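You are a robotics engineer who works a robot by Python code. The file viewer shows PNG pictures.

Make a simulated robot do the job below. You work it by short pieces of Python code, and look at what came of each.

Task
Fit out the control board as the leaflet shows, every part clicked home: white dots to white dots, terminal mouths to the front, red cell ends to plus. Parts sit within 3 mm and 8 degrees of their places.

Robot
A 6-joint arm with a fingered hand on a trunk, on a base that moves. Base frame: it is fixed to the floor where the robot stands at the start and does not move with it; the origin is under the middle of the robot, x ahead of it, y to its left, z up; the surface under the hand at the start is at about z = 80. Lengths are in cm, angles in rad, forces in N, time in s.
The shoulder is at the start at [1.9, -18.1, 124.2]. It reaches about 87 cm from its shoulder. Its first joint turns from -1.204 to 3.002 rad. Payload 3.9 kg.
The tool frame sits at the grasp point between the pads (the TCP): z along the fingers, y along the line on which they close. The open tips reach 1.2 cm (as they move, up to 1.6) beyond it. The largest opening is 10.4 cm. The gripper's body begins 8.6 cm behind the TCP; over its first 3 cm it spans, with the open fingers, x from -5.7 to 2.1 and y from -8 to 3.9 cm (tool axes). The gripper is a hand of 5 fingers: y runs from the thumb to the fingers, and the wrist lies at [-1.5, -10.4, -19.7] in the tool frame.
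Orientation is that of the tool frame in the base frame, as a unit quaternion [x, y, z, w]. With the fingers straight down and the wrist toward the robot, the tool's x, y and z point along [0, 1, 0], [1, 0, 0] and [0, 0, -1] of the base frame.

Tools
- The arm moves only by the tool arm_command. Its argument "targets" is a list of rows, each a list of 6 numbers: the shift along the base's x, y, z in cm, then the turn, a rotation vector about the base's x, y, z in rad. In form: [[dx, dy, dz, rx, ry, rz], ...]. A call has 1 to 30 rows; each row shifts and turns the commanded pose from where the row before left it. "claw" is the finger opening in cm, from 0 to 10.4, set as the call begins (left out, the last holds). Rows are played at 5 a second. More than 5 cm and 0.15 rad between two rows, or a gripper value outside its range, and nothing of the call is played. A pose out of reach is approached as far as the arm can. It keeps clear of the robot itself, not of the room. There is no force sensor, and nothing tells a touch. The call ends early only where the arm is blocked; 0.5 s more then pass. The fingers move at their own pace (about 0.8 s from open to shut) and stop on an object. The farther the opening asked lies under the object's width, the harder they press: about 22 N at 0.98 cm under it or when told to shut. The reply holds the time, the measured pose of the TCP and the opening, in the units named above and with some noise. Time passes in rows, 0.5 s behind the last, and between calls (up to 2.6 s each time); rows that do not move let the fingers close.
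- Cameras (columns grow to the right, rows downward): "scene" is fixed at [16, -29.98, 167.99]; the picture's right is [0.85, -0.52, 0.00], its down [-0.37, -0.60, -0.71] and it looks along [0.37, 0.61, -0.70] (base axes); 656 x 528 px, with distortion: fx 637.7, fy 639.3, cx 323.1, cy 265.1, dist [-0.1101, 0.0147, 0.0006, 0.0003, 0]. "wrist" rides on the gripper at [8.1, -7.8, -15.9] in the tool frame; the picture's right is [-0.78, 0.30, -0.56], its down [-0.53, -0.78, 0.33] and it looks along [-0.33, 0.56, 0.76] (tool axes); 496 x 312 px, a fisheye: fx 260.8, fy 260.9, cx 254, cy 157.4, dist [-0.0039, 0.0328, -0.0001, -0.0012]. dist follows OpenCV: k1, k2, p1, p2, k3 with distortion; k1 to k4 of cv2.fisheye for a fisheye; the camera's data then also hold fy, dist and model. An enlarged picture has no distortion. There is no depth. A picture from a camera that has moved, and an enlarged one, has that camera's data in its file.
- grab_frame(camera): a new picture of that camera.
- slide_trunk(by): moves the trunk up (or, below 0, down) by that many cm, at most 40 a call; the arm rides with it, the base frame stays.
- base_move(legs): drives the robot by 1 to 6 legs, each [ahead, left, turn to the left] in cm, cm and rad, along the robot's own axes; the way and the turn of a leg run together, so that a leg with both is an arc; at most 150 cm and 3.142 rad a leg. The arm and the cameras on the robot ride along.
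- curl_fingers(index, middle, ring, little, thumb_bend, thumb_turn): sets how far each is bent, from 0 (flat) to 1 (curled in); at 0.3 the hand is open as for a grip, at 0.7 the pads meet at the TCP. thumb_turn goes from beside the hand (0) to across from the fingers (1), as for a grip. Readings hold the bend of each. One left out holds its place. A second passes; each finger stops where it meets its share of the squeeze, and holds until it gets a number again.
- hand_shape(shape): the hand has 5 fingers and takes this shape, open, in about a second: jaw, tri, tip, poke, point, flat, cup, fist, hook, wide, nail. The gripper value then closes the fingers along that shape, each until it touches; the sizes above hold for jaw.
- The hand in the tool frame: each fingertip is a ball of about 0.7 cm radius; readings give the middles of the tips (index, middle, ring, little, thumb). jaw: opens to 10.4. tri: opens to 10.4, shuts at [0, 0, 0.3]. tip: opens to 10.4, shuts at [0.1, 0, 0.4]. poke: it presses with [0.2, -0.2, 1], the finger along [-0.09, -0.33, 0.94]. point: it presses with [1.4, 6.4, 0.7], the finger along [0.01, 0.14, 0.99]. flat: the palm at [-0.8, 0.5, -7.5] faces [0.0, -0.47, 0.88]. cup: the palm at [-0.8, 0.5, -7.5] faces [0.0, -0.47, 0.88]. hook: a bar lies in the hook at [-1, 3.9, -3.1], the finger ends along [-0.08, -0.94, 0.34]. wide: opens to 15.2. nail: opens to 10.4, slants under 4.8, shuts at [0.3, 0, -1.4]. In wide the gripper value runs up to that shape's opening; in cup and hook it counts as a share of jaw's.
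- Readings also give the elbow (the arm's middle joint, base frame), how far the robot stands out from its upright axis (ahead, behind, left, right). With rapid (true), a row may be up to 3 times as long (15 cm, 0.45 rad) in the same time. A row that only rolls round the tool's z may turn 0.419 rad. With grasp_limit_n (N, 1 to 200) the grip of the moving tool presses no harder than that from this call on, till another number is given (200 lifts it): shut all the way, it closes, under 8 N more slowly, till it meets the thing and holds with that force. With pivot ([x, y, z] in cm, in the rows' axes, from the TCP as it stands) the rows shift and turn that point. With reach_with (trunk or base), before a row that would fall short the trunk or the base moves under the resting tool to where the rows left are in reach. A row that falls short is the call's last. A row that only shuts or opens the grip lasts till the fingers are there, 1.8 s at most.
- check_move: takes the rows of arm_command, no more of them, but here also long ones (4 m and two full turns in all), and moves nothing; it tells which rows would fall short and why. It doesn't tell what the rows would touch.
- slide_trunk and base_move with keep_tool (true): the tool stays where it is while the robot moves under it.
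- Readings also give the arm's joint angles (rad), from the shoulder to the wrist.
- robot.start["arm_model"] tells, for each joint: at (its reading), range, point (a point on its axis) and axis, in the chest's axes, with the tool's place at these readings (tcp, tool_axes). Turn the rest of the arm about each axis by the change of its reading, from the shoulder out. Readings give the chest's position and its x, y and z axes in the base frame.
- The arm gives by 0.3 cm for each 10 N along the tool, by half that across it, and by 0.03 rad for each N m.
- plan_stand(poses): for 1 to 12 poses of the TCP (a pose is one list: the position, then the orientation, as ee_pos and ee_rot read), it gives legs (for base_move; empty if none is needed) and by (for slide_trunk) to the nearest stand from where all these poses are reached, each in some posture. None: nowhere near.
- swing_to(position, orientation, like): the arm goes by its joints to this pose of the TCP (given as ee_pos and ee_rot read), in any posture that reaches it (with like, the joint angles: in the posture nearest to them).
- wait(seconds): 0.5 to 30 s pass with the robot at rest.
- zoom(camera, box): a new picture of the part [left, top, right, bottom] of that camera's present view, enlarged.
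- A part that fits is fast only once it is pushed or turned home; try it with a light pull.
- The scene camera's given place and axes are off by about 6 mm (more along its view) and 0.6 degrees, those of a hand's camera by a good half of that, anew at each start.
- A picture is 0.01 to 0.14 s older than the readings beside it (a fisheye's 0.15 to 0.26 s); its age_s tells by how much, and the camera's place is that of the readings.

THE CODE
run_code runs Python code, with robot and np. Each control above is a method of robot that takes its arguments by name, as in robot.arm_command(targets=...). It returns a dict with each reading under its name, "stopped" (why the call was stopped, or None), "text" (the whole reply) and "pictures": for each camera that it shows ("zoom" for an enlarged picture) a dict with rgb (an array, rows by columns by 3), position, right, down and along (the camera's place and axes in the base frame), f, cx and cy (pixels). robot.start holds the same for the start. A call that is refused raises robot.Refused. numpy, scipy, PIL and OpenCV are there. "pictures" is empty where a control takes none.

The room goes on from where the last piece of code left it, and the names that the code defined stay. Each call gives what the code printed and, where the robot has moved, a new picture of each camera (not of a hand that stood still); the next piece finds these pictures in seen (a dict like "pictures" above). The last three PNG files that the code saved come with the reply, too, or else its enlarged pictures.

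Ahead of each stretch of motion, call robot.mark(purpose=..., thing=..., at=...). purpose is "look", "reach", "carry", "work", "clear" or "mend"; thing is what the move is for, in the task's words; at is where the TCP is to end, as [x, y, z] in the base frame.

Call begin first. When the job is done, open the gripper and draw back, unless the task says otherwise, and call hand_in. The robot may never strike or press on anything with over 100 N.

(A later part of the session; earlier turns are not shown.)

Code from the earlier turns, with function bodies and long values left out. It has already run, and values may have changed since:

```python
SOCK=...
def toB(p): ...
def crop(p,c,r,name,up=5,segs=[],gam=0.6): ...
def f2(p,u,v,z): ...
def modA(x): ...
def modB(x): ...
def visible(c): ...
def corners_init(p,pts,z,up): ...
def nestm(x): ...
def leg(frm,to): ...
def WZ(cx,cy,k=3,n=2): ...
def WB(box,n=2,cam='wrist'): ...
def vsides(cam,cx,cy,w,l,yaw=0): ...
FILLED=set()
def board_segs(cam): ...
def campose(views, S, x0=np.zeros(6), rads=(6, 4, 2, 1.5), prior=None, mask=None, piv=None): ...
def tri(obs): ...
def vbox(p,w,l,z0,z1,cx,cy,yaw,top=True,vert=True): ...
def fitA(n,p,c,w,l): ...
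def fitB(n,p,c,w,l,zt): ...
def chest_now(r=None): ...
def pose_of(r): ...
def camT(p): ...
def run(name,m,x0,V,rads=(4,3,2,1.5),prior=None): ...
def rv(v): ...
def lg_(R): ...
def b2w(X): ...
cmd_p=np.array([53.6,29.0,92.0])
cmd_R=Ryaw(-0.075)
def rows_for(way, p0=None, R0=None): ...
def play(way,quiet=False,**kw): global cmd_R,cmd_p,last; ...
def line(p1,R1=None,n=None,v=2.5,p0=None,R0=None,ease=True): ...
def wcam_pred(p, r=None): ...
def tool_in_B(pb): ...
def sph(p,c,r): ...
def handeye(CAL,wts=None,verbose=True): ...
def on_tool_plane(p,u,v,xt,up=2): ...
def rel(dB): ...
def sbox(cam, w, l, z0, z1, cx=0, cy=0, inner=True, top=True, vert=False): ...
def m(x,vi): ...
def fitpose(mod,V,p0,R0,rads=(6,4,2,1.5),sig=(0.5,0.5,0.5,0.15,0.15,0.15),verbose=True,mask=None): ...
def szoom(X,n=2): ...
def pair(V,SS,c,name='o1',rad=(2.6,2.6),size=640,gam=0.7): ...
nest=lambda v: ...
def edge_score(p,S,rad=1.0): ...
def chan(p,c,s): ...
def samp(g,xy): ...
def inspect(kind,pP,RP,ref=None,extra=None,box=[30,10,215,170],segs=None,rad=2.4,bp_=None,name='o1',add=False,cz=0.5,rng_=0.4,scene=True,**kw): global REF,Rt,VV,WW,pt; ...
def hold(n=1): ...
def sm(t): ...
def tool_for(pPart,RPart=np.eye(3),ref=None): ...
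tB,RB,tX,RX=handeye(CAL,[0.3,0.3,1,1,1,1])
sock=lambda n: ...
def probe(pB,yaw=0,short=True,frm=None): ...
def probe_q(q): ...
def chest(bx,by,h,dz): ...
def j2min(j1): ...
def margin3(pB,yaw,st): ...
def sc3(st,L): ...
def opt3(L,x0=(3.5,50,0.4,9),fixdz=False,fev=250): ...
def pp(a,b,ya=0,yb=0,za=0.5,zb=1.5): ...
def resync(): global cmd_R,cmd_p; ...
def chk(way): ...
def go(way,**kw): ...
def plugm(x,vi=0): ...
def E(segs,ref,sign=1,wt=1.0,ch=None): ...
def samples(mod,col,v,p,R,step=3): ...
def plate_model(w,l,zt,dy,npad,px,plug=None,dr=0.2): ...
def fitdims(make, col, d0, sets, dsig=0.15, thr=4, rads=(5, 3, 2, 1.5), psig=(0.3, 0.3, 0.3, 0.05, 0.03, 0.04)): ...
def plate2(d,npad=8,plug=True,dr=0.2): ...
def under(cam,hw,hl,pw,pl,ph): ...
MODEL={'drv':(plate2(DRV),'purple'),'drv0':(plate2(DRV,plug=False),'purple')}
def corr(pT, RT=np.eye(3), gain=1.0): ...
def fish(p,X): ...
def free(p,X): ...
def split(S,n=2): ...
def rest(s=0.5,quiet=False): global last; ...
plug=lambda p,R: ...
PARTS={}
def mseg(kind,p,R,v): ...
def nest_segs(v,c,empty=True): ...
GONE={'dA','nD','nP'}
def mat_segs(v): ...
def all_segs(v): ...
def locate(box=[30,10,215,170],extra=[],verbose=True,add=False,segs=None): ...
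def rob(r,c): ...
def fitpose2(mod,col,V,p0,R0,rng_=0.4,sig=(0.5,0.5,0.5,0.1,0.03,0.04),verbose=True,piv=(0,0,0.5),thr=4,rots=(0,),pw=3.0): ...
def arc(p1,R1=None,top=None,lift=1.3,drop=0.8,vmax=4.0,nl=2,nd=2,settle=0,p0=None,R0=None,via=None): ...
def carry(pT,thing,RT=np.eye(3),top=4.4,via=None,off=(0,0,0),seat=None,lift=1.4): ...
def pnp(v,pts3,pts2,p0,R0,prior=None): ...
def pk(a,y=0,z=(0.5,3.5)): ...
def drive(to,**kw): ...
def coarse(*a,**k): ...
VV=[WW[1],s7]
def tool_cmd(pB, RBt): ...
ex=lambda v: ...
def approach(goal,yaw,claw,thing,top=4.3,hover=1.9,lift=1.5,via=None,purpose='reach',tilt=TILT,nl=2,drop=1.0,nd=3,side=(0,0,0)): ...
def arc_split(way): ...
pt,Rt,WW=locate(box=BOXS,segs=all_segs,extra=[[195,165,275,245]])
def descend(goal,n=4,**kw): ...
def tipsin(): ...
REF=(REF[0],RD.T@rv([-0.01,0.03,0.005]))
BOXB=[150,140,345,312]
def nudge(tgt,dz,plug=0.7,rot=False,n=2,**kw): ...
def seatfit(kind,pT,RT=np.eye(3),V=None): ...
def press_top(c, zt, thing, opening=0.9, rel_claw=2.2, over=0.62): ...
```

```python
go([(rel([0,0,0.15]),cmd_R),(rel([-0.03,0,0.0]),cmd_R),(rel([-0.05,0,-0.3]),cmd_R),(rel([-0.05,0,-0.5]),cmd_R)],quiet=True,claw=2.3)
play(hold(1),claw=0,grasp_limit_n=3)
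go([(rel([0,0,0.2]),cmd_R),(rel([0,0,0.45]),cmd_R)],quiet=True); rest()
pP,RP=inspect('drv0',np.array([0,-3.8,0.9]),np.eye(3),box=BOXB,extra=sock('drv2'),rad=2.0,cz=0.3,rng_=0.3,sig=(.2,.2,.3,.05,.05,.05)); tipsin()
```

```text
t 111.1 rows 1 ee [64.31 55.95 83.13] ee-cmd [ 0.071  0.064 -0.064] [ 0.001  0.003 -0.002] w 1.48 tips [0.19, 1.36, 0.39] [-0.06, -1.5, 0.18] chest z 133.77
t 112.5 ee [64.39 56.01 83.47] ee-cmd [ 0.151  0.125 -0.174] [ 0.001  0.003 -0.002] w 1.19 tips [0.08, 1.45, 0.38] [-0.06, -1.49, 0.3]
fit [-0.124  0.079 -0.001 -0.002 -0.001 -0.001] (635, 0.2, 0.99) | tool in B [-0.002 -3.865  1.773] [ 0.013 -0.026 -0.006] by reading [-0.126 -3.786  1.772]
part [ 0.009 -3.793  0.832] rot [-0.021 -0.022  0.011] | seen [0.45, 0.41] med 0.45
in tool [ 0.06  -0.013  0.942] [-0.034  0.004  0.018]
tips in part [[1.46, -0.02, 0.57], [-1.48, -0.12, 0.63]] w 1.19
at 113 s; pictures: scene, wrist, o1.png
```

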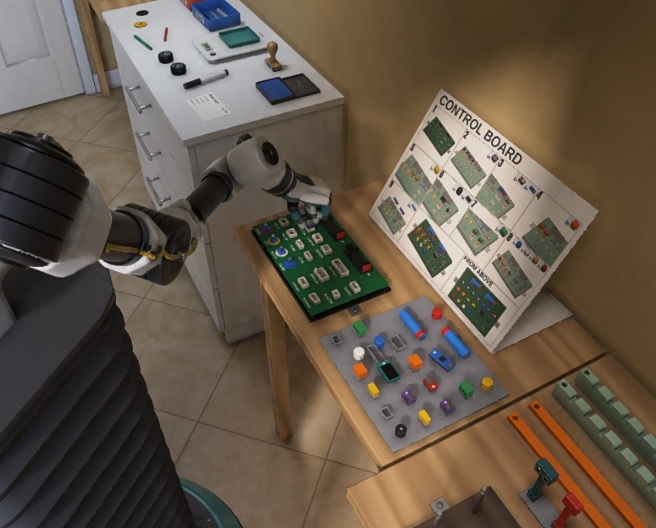

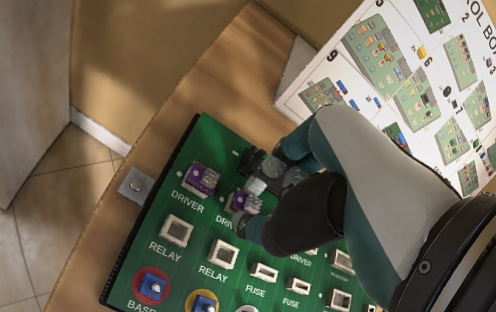

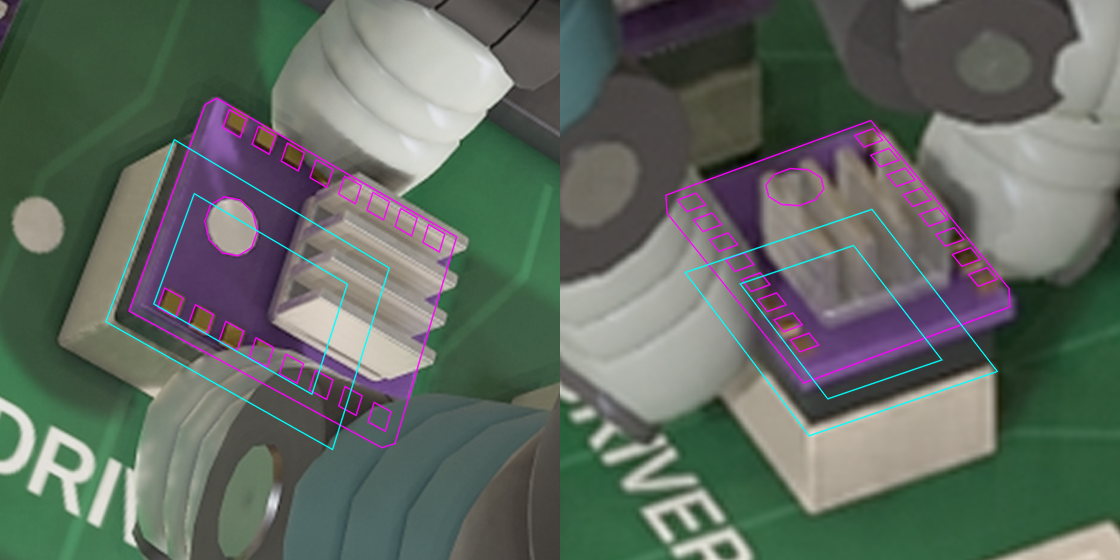

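```python
FILLED.add('drv2')
BOXM=[70,50,300,250]
def pick_plate(n,kind,thing,claw=2.5,yaw=0,top=4.2,off=(-0.08,-0.05,0),box=None,segs=None):
    global pP,RP,pt,Rt,WW
    _,p,R=PARTS[n]; goal=p+[0,0,0.24+0.35]
    approach(goal+off,yaw,claw,thing,top=top,hover=1.7)
    pt,Rt,WW=locate(box=box or BOXM,segs=segs or mat_segs)
    return goal
goal=pick_plate('dB','drv0','driver')
print(goal,pt-goal)
```

```text
t 117.3 ee [56.91 12.55 83.74] ee-cmd [-0.037  0.065  0.004] [ 0.002 -0.006  0.002] w 2.36 tips [0.07, 1.86, 0.44] [0.03, -2.11, 0.28]
fit [ 0.054  0.138 -0.093 -0.001 -0.     0.   ] (971, 0.27, 0.76) | tool in B [ -4.303 -47.83    2.145] [ 0.004 -0.041  0.001] by reading [ -4.249 -47.692   2.052]
[ -4.127 -47.704   0.348] [-0.176 -0.126  1.797]
at 117 s; pictures: scene, wrist, 525_zoom.png, 526_zoom.png
```

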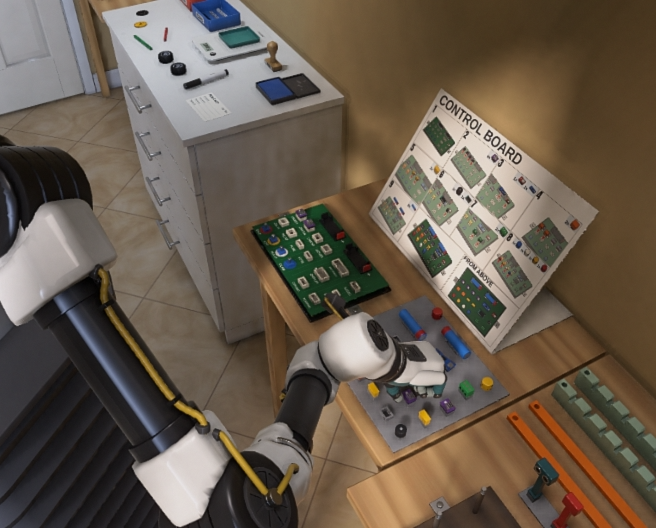

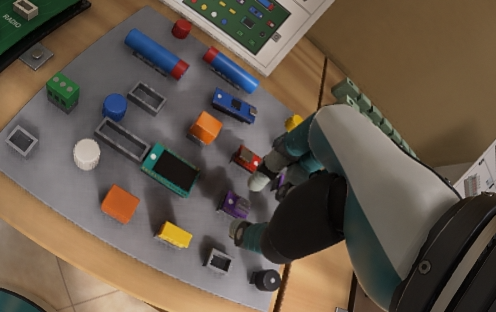

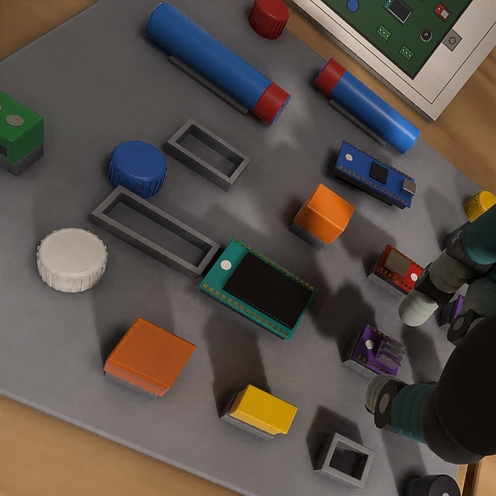

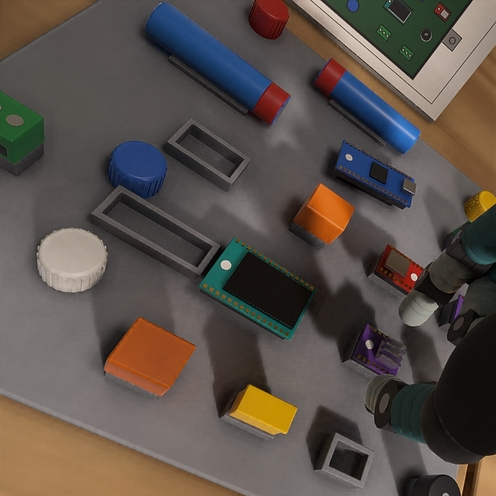

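```python
pt,Rt,WX=locate(box=BOXM,segs=mat_segs,extra=[[132,132,208,208],[198,75,268,145],[115,10,200,95],[192,32,268,108]],verbose=False)
def grip(kind,p,R,goal,force=4,claw=2.5,box=None,segs=None,scene=True,rise=0.17,n=4,**kw):
    global pP,RP
    descend(goal,n=n,claw=claw,quiet=True)
    play(hold(1),claw=0,grasp_limit_n=force,quiet=True); rest()
    pP,RP=inspect(kind,p+[0,0,rise],R,box=box or BOXM,segs=segs or mat_segs,rng_=0.2,scene=scene,rad=2.6,sig=(.15,.15,.12,.04,.04,.03),thr=3,**kw); tipsin()
grip('drv0',*PARTS['dB'][1:],goal)
```

```text
t 120.7 ee [57.19 12.66 81.96] ee-cmd [0.058 0.063 0.022] [ 0.002 -0.006  0.002] w 0.69 tips [0.06, 1.24, 0.38] [-0.03, -1.33, 0.38]
fit [ 0.12  -0.06   0.019 -0.     0.001  0.   ] (1006, 0.27, 0.74) | tool in B [ -4.098 -47.502   0.253] [ 0.003 -0.042  0.001] by reading [ -3.978 -47.561   0.272]
part [ -4.098 -47.692  -0.192] rot [-0.011  0.008  0.001] | seen [0.3, 0.4] med 0.42
in tool [-0.191 -0.019  0.444] [-0.014  0.049  0.   ]
tips in part [[1.25, 0.25, 0.13], [-1.31, 0.16, 0.0]] w 0.69
at 121 s; pictures: scene, wrist, o1.png
```

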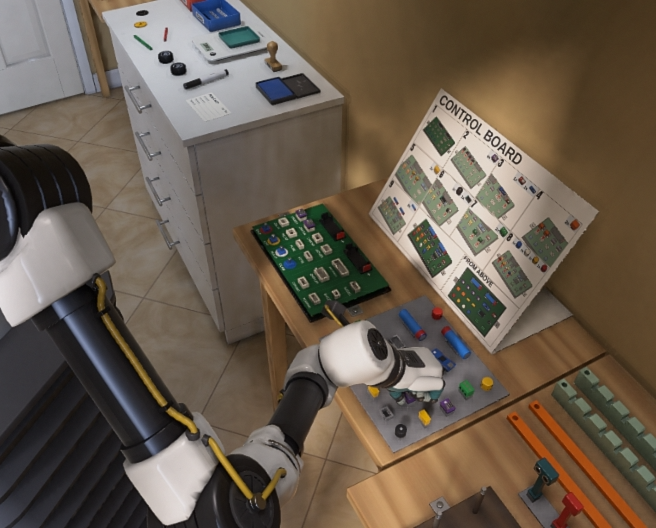

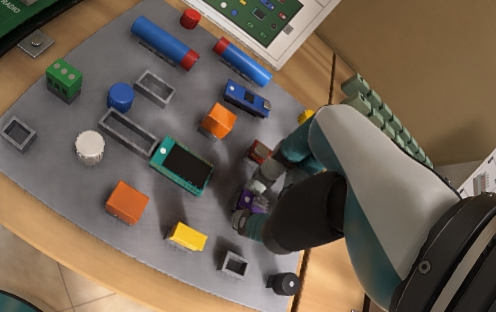

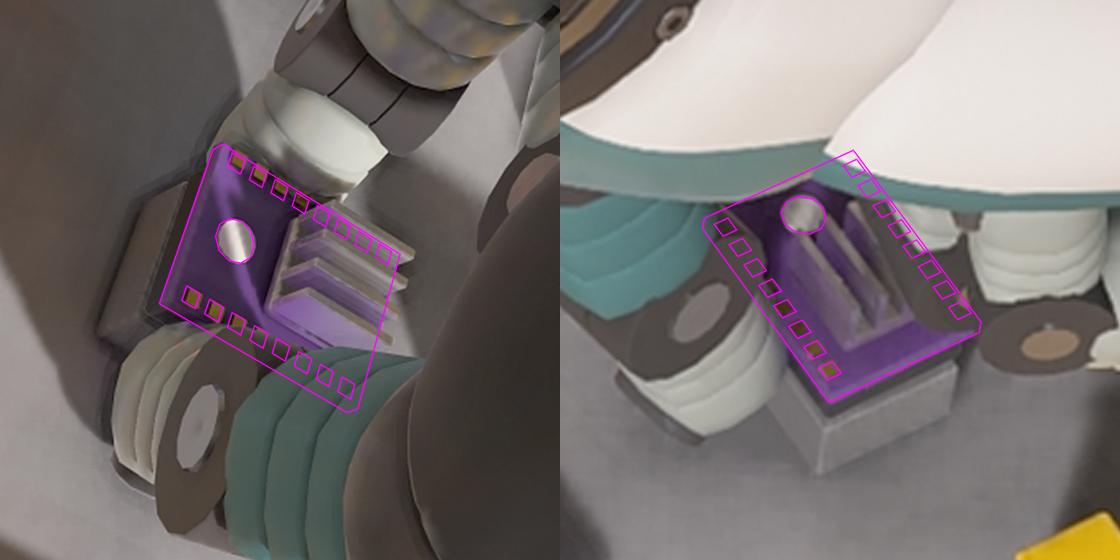

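```python
GONE.add('dB')
def hover_fit(kind,sk,rng_=0.2,rad=2.2,**kw):
    global pP,RP
    pP,RP=inspect(kind,None,None,ref=REF,box=BOXB,extra=sock(sk) if sk in SOCK else None,rad=rad,cz=0,rng_=rng_,sig=(.25,.25,.25,.06,.04,.04),**kw); tipsin(); print('tip',pP+RP@[0,0,-0.7],'vision-cmd',pt-RB.T@(cmd_p-tB))
REF=(REF[0]-[0,0,0.08],REF[1])
carry([0,-7.6,1.85],'driver',off=(-0.27,-0.05,0),top=4.0)
hover_fit('drv','drv3')
```

```text
t 125.9 ee [63.99 52.39 83.97] ee-cmd [0.024 0.036 0.056] [-0.    -0.003  0.   ] w 0.67 tips [0.06, 1.24, 0.38] [-0.03, -1.33, 0.38]
fit [-0.183  0.037  0.055 -0.001 -0.001 -0.001] (613, 0.19, 0.99) | tool in B [-0.064 -7.463  2.217] [ 0.016 -0.051  0.001] by reading [-0.247 -7.426  2.273]
part [-0.022 -7.652  1.812] rot [ 0.009 -0.016  0.012] | seen [0.37, 0.55, 0.71] med 0.4
in tool [-0.196  0.021  0.404] [-0.006  0.034  0.011]
tips in part [[1.22, 0.24, 0.07], [-1.35, 0.18, -0.02]] w 0.67
tip [-0.01  -7.646  1.112] vision-cmd [0.205 0.001 0.   ]
at 126 s; pictures: scene, wrist, o1.png
```

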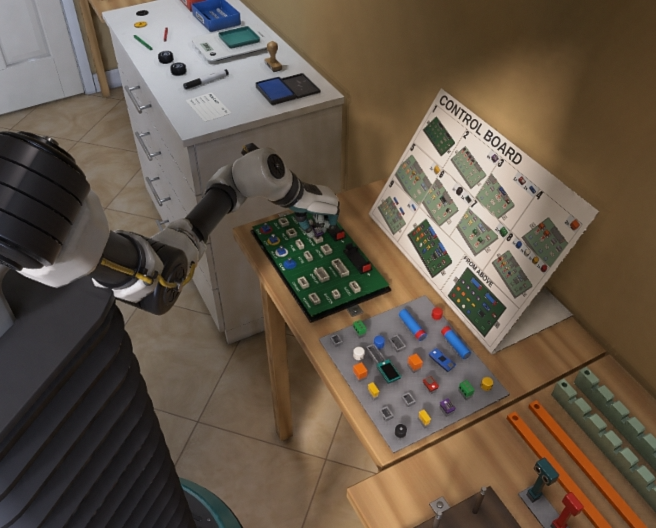

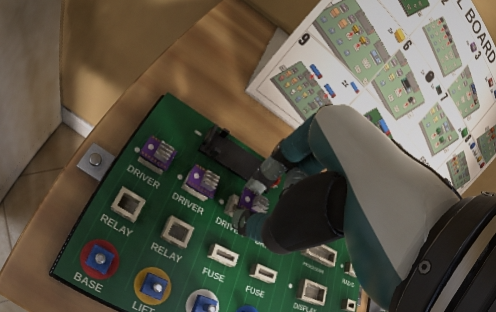

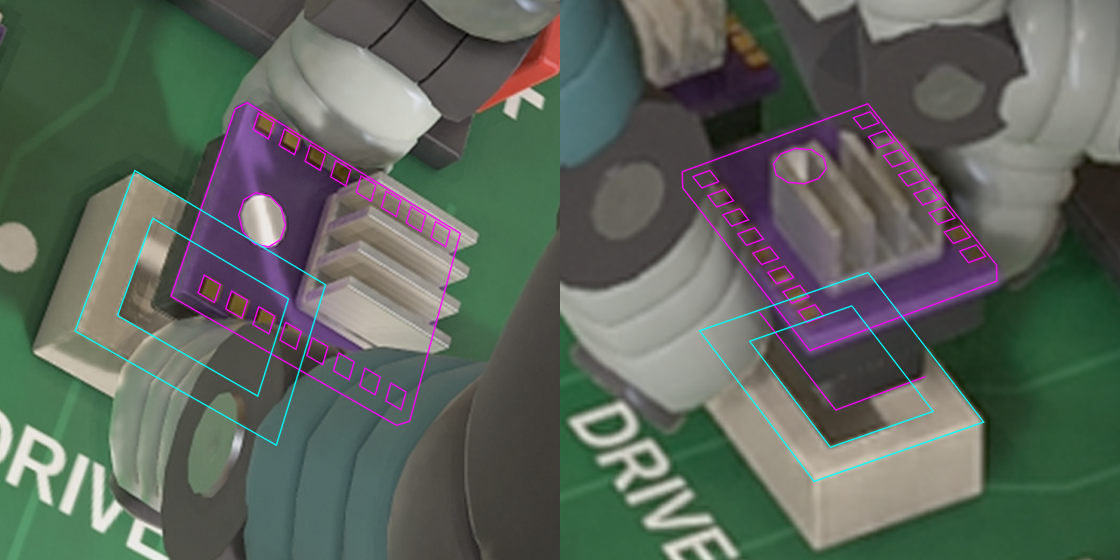

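```python
def enter(c,kind,sk,depth=0.15,rim=0.75,plug=0.7,bias=(0.015,0),gain=1.0):
    tip=pP+RP@[0,0,-plug]; d=np.array([(c[0]-tip[0])*gain+bias[0],(c[1]-tip[1])*gain+bias[1],0]); dz=rim-depth-tip[2]
    n=3 if dz<-0.3 else 2
    go([(rel(d*min(1,i*2/n)+[0,0,dz*i/n]),cmd_R) for i in range(1,n+1)],quiet=True); rest(quiet=True)
    hover_fit(kind,sk,rad=2.0)
enter((0,-7.6),'drv0','drv3')
```

```text
fit [-0.214  0.081  0.01  -0.002 -0.001 -0.   ] (625, 0.2, 1.0) | tool in B [ 0.024 -7.332  1.743] [ 0.016 -0.051  0.001] by reading [-0.19  -7.251  1.753]
part [ 0.065 -7.537  1.372] rot [-0.014 -0.024  0.01 ] | seen [0.38, 0.54] med 0.47
in tool [-0.211  0.023  0.37 ] [-0.03   0.027  0.01 ]
tips in part [[1.22, 0.26, 0.03], [-1.35, 0.2, -0.04]] w 0.67
tip [ 0.082 -7.546  0.672] vision-cmd [0.267 0.086 0.038]
at 127 s; pictures: scene, wrist, o1.png
```

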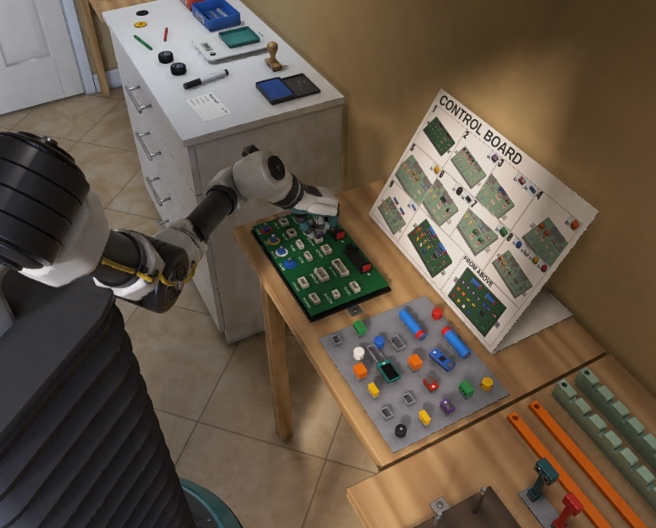

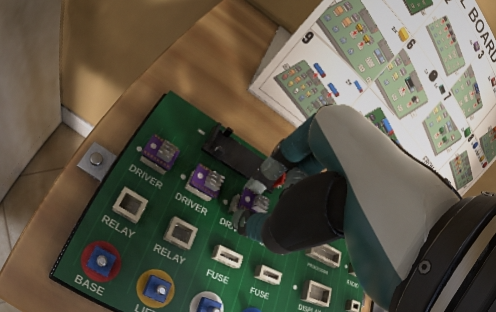

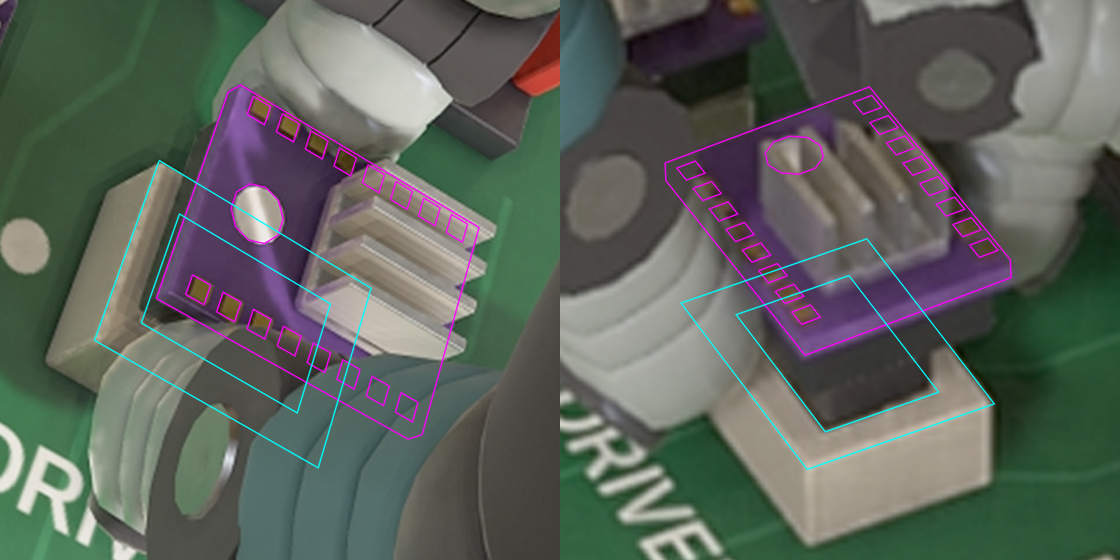

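```python
def slide_in(c,kind,sk,dz=-0.25,plug=0.7,gain=1.2):
    tip=pP+RP@[0,0,-plug]; d=np.array([c[0]-tip[0],c[1]-tip[1],0])*gain
    go([(rel(d),cmd_R),(rel(d+[0,0,dz*0.4]),cmd_R),(rel(d*0.85+[0,0,dz]),cmd_R)],quiet=True); rest(quiet=True)
    hover_fit(kind,sk,rad=2.0,rng_=0.3)
slide_in((0,-7.6),'drv0','drv3')
```

```text
fit [-0.162 -0.047 -0.014 -0.003 -0.001  0.001] (618, 0.2, 0.99) | tool in B [-0.055 -7.378  1.347] [ 0.016 -0.05   0.001] by reading [-0.217 -7.424  1.333]
part [-0.002 -7.571  0.986] rot [-0.026 -0.025  0.011] | seen [0.38, 0.52] med 0.39
in tool [-0.199  0.035  0.36 ] [-0.042  0.025  0.011]
tips in part [[1.28, 0.2, -0.04], [-1.36, 0.19, -0.05]] w 0.66
tip [ 0.016 -7.589  0.287] vision-cmd [ 0.272  0.095 -0.108]
at 129 s; pictures: scene, wrist, o1.png
```

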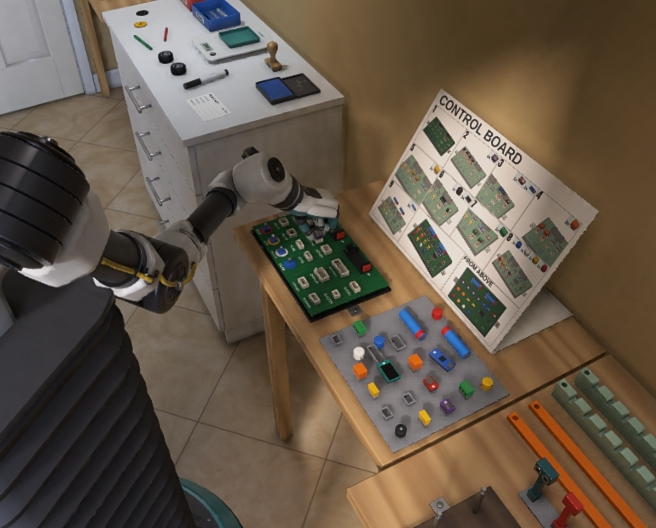

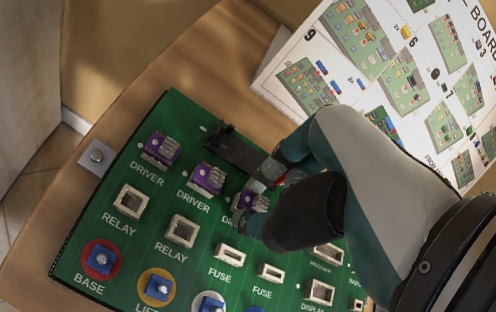

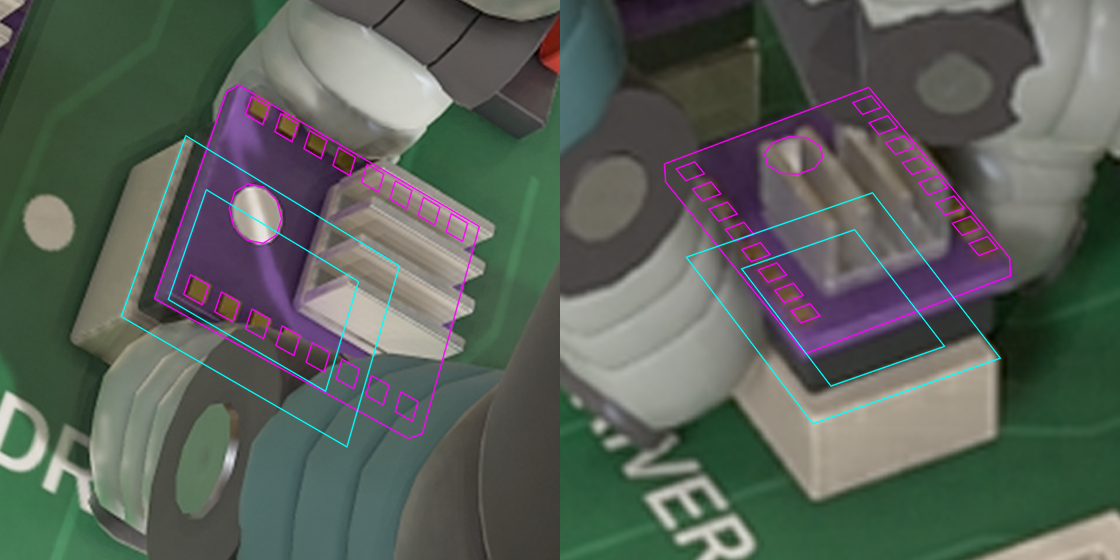

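```python
OFFB=np.array([0.26,0.07,0.0])
def press_top(c,zt,thing,opening=0.9,rel_claw=2.2,over=0.42):
    robot.mark(purpose='work',thing=thing,at=b2w([c[0],c[1],zt+0.55]).round(1).tolist())
    p1=b2w(np.array([c[0],c[1],zt+1.1])-OFFB); p2=b2w(np.array([c[0],c[1],zt+over])-OFFB); p0=cmd_p.copy()
    go([(p0,cmd_R),(p0+(p1-p0)*[0.3,0.3,0.55],cmd_R),(p1,cmd_R)],quiet=True,claw=rel_claw,grasp_limit_n=22)
    go([(p1+(p2-p1)*a,cmd_R) for a in(0.1,0.45,0.8,1.0)],quiet=True,claw=opening); rest()
def seated(kind,c,z=0.81,sk=None,R=np.eye(3),rad=2.0,**kw):
    global pP,RP
    pP,RP=inspect(kind,np.array([c[0],c[1],z]),R,box=BOXB,extra=sock(sk) if sk else None,rad=rad,cz=0.3,rng_=0,sig=(.2,.2,.1,.003,.003,.05),**kw); tipsin(); print('vision-cmd',pt-RB.T@(cmd_p-tB))
press_top([0,-7.6],1.47,'driver')
seated('drv0',(0,-7.6),sk='drv3')
```

```text
t 132.7 ee [64.25 52.33 83.87] ee-cmd [0.292 0.182 0.283] [ 0.001 -0.004  0.   ] w 0.96 tips [0.19, 0.95, 0.35] [-0.02, -1.2, 0.37]
fit [-0.081  0.078 -0.038 -0.002 -0.    -0.001] (626, 0.19, 0.99) | tool in B [ 0.098 -7.544  2.211] [ 0.018 -0.053  0.001] by reading [ 0.017 -7.466  2.173]
part [ 0.002 -7.584  0.788] rot [ 0.    -0.     0.025] | seen [0.29, 0.38] med 0.39
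in tool [-0.065 -0.171  1.415] [-0.017  0.053  0.024]
tips in part [[1.07, 0.21, 1.13], [-1.08, 0.05, 0.99]] w 0.96
vision-cmd [0.358 0.126 0.321]
at 133 s; pictures: scene, wrist, o1.png
```

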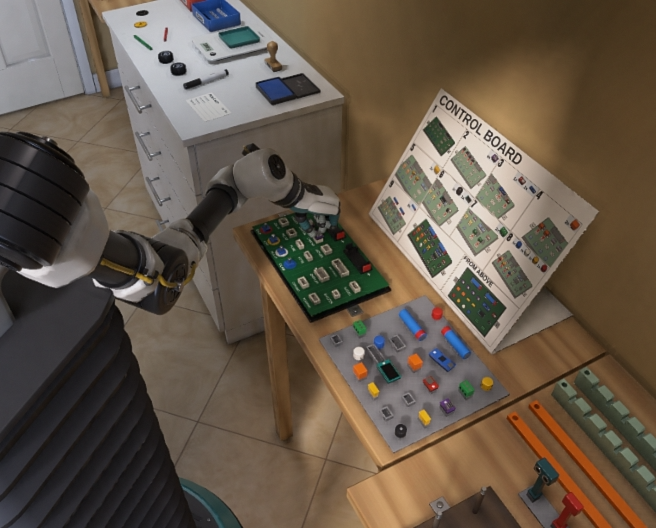

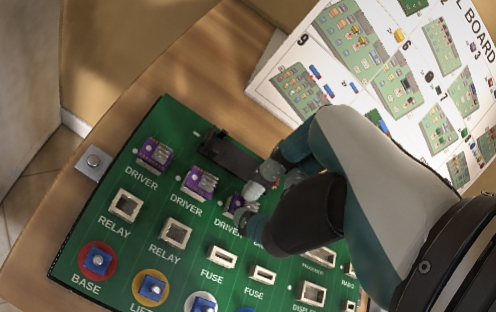

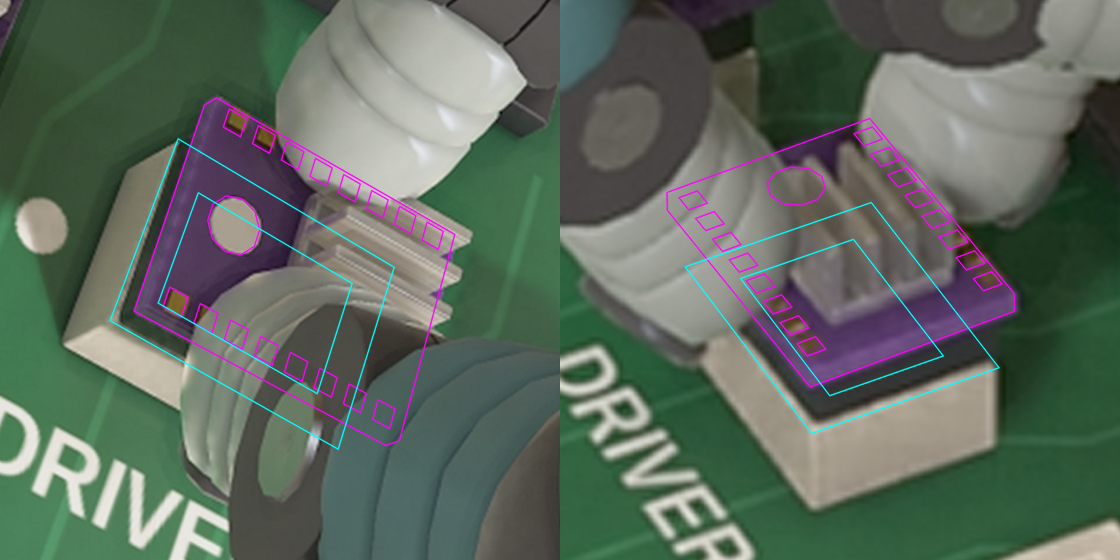

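```python
FILLED.add('drv3')
goal=pick_plate('dD','drv0','driver',off=(-0.02,-0.05,0))
print(goal,pt-goal)
sb=szoom([0,-4,1],n=3); SS=[]
for v_ in(0,-3.8,-7.6): SS.append(fitpose2(*MODEL['drv0'],[sb],[0,v_,0.80],np.eye(3),rng_=0,sig=(.2,.2,.002,.002,.002,.05))[2][0])
_=crop(sb,[0,-3.8,1],150,'o1',up=3,segs=[])
```

```text
t 138.2 ee [61.39  7.88 83.72] ee-cmd [ 0.237  0.11  -0.006] [-0.003 -0.003  0.002] w 2.45 tips [0.01, 1.98, 0.42] [-0.02, -1.95, 0.27]
fit [ 0.173  0.076  0.08  -0.003 -0.002  0.001] (700, 0.27, 0.81) | tool in B [  0.402 -52.08    1.954] [-0.001 -0.037  0.   ] by reading [  0.576 -52.004   2.035]
[  0.368 -52.082   0.34 ] [0.034 0.002 1.614]
part [-0.004  0.01   0.8  ] rot [ 0. -0.  0.] | seen [0.74] med 0.32
part [ 0.003 -3.787  0.8  ] rot [ 0.    -0.     0.003] | seen [0.77] med 0.31
part [ 0.002 -7.589  0.8  ] rot [ 0.    -0.     0.015] | seen [0.75] med 0.3
at 138 s; pictures: scene, wrist, o1.png
```

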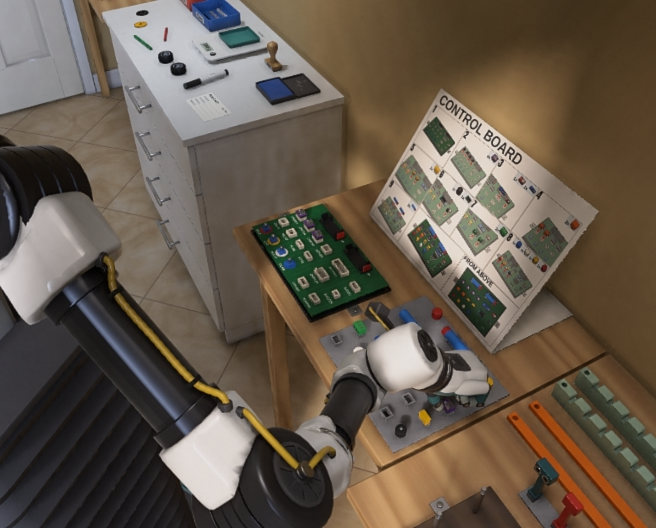

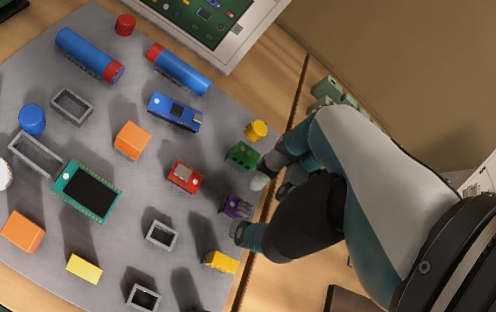

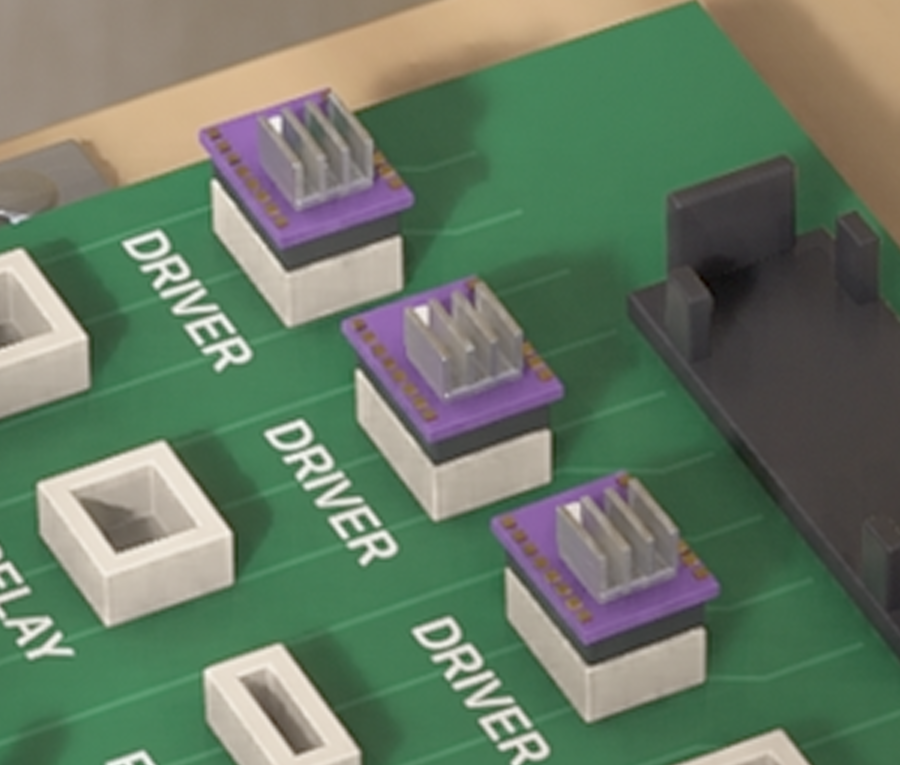

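```python
grip('drv0',*PARTS['dD'][1:],goal,name='o2')
def grip_ok(lo=-0.2,hi=0.3):
    T=[RP.T@(pt+Rt@np.array(last['fingertips'][i])-pP) for i in(0,4)]
    assert all(lo<t[2]<hi for t in T) and abs(T[0][0]+T[1][0])<0.5, T
grip_ok()
GONE.add('dD')
REF=(REF[0]-[0,0,0.05],REF[1])
carry([0,-11.4,1.85],'driver',off=-OFFB,top=4.0)
hover_fit('drv','drv4')
```

```text
t 141.0 ee [61.15  7.83 82.05] ee-cmd [ 0.031  0.059 -0.062] [-0.003 -0.003  0.002] w 0.95 tips [-0.04, 1.28, 0.37] [0.02, -1.17, 0.29]
fit [ 0.113  0.087  0.038 -0.004 -0.    -0.   ] (731, 0.25, 0.81) | tool in B [  0.228 -52.16    0.326] [ 0.001 -0.038  0.002] by reading [  0.341 -52.073   0.365]
part [  0.364 -52.113  -0.103] rot [-0.027 -0.02   0.02 ] | seen [0.5, 0.26] med 0.48
in tool [0.046 0.12  0.435] [-0.027  0.018  0.018]
tips in part [[1.16, -0.11, 0.08], [-1.29, -0.01, 0.12]] w 0.95
t 146.1 ee [63.73 48.52 83.86] ee-cmd [ 0.194  0.205 -0.067] [-0.002 -0.001  0.003] w 0.94 tips [-0.04, 1.28, 0.37] [0.02, -1.17, 0.29]
fit [-0.143  0.101  0.011 -0.001 -0.     0.001] (616, 0.22, 0.99) | tool in B [ -0.067 -11.406   2.153] [ 0.027 -0.019 -0.016] by reading [ -0.209 -11.305   2.164]
part [  0.084 -11.331   1.75 ] rot [ 0.01  -0.008 -0.015] | seen [0.45, 0.44, 0.93] med 0.53
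in tool [0.067 0.143 0.408] [-0.017  0.011  0.001]
tips in part [[1.14, -0.11, 0.05], [-1.31, -0.05, 0.1]] w 0.94
tip [  0.09  -11.324   1.05 ] vision-cmd [ 0.321  0.118 -0.078]
at 146 s; pictures: scene, wrist, o2.png, o1.png
```

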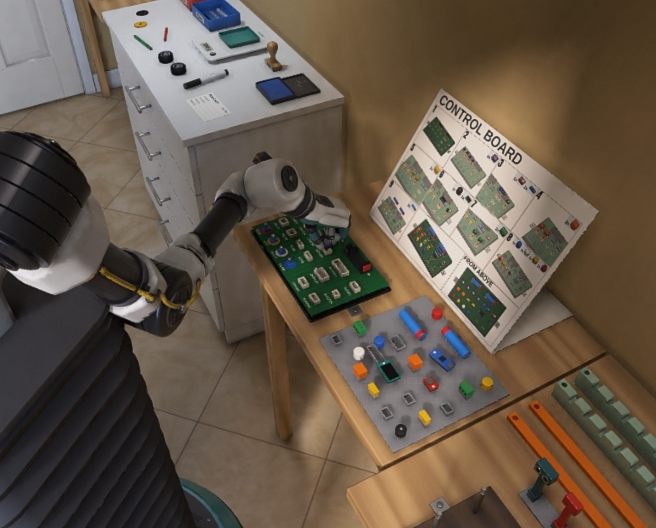

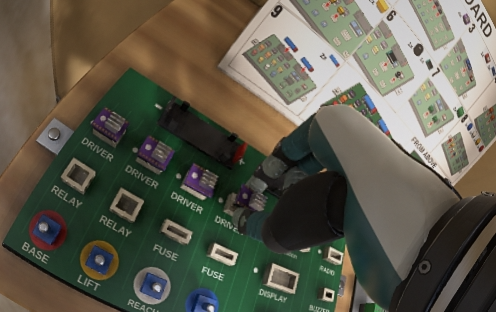

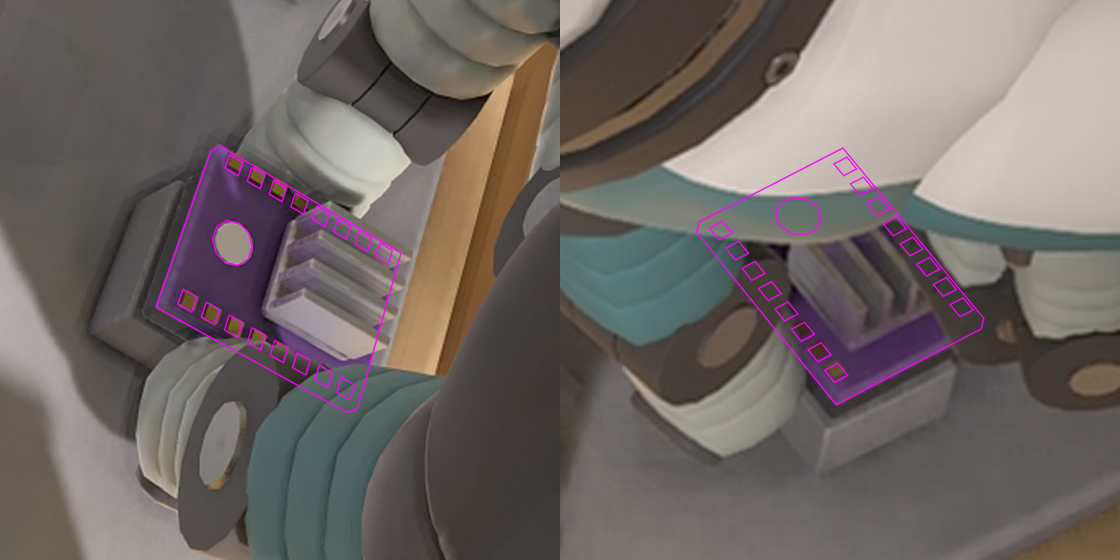

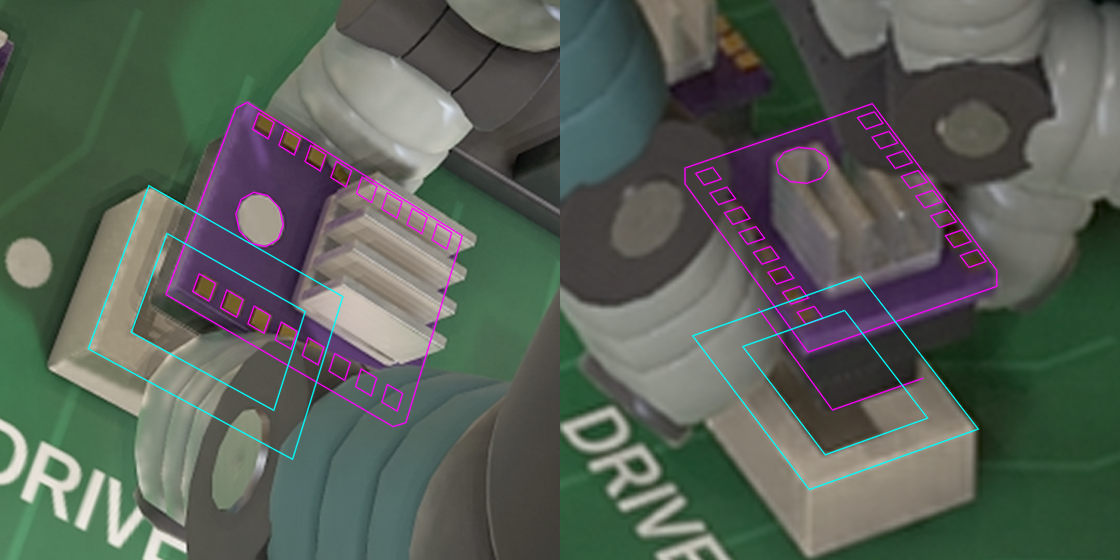

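```python
def enter(c,kind,sk,depth=0.17,rim=0.75,plug=0.7,bias=(0.015,0),a=0.45,rot=None):
    global OFFB
    m=pt-RB.T@(cmd_p-tB); OFFB=OFFB*(1-a)+m*a
    tip=pP+RP@[0,0,-plug]; d=np.array([c[0]-tip[0]+bias[0],c[1]-tip[1]+bias[1],rim-depth-tip[2]])+(m-OFFB)
    R1=cmd_R
    if rot is not None:
        w=lg_(rot[0]@RP.T)*np.array(rot[1]); R1=rv(RB@w)@cmd_R; d=d-np.cross(w,tip-pt)
    n=3 if d[2]<-0.3 else 2
    go([(rel(np.r_[d[:2]*min(1,i*2/n),d[2]*i/n]),R1) for i in range(1,n+1)],quiet=True); rest(quiet=True)
    hover_fit(kind,sk,rad=2.0)
enter((0,-11.4),'drv0','drv4')
```

```text
fit [-0.087  0.062  0.043 -0.001 -0.     0.001] (607, 0.23, 0.99) | tool in B [ -0.172 -11.501   1.701] [ 0.027 -0.019 -0.016] by reading [ -0.259 -11.439   1.744]
part [ -0.019 -11.427   1.351] rot [-0.028 -0.009 -0.007] | seen [0.48, 0.46] med 0.39
in tool [0.066 0.145 0.355] [-0.055  0.01   0.01 ]
tips in part [[1.13, -0.12, -0.01], [-1.32, -0.04, 0.05]] w 0.95
tip [ -0.013 -11.447   0.651] vision-cmd [ 0.257  0.073 -0.017]
at 147 s; pictures: scene, wrist, o1.png
```

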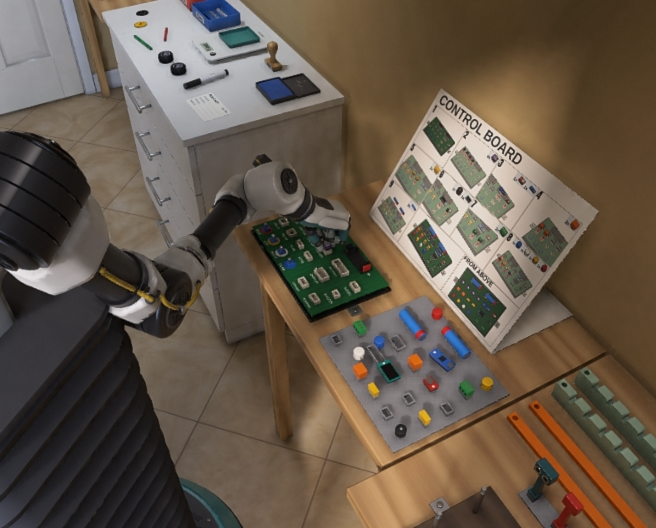

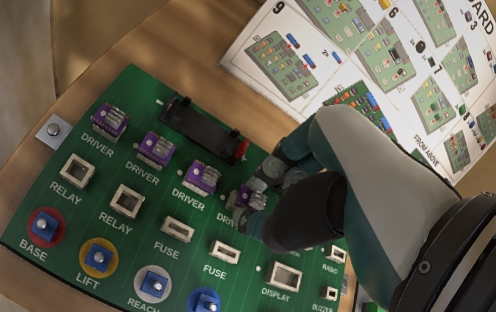

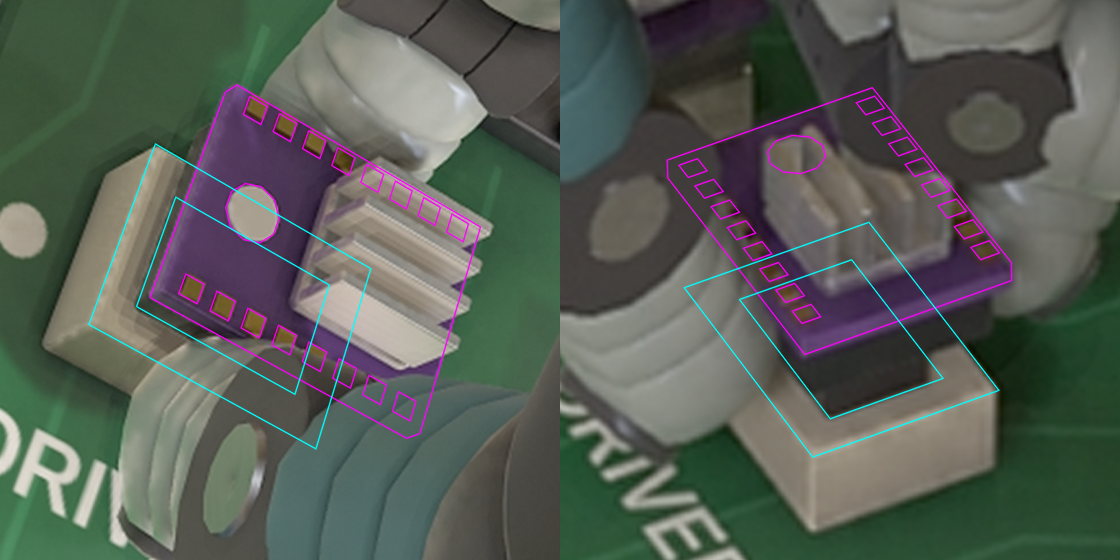

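```python
slide_in((0,-11.4),'drv0','drv4',gain=1.4)
if pP[2]<1.17 and abs(pP[0])<0.1 and abs(pP[1]+11.4)<0.12:
    press_top([-0.05,-11.4],1.47,'driver')
    seated('drv0',(0,-11.4),sk='drv4',name='o2')
```

```text
fit [-0.139  0.122  0.086 -0.001 -0.001  0.001] (598, 0.22, 0.99) | tool in B [ -0.194 -11.507   1.368] [ 0.027 -0.018 -0.016] by reading [ -0.333 -11.385   1.454]
part [ -0.007 -11.43    1.011] rot [-0.006 -0.014  0.005] | seen [0.48, 0.42] med 0.43
in tool [0.071 0.179 0.363] [-0.033  0.004  0.021]
tips in part [[1.1, -0.13, -0.01], [-1.35, -0.02, 0.07]] w 0.96
tip [  0.003 -11.434   0.311] vision-cmd [ 0.219  0.011 -0.1  ]
t 153.0 ee [63.81 48.5  83.95] ee-cmd [0.222 0.157 0.329] [-0.    -0.005  0.002] w 0.87 tips [0.13, 1.04, 0.43] [0.04, -1.11, 0.28]
fit [-0.138  0.097  0.062 -0.001 -0.    -0.   ] (623, 0.22, 0.99) | tool in B [  0.01  -11.415   2.192] [ 0.029 -0.023 -0.016] by reading [ -0.128 -11.318   2.254]
part [  0.001 -11.382   0.793] rot [ 0.    -0.     0.012] | seen [0.31, 0.37] med 0.38
in tool [-0.007 -0.041  1.399] [-0.028  0.023  0.028]
tips in part [[1.06, 0.08, 1.0], [-1.09, 0.05, 1.1]] w 0.87
vision-cmd [0.347 0.076 0.267]
at 153 s; pictures: scene, wrist, o1.png, o2.png
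```

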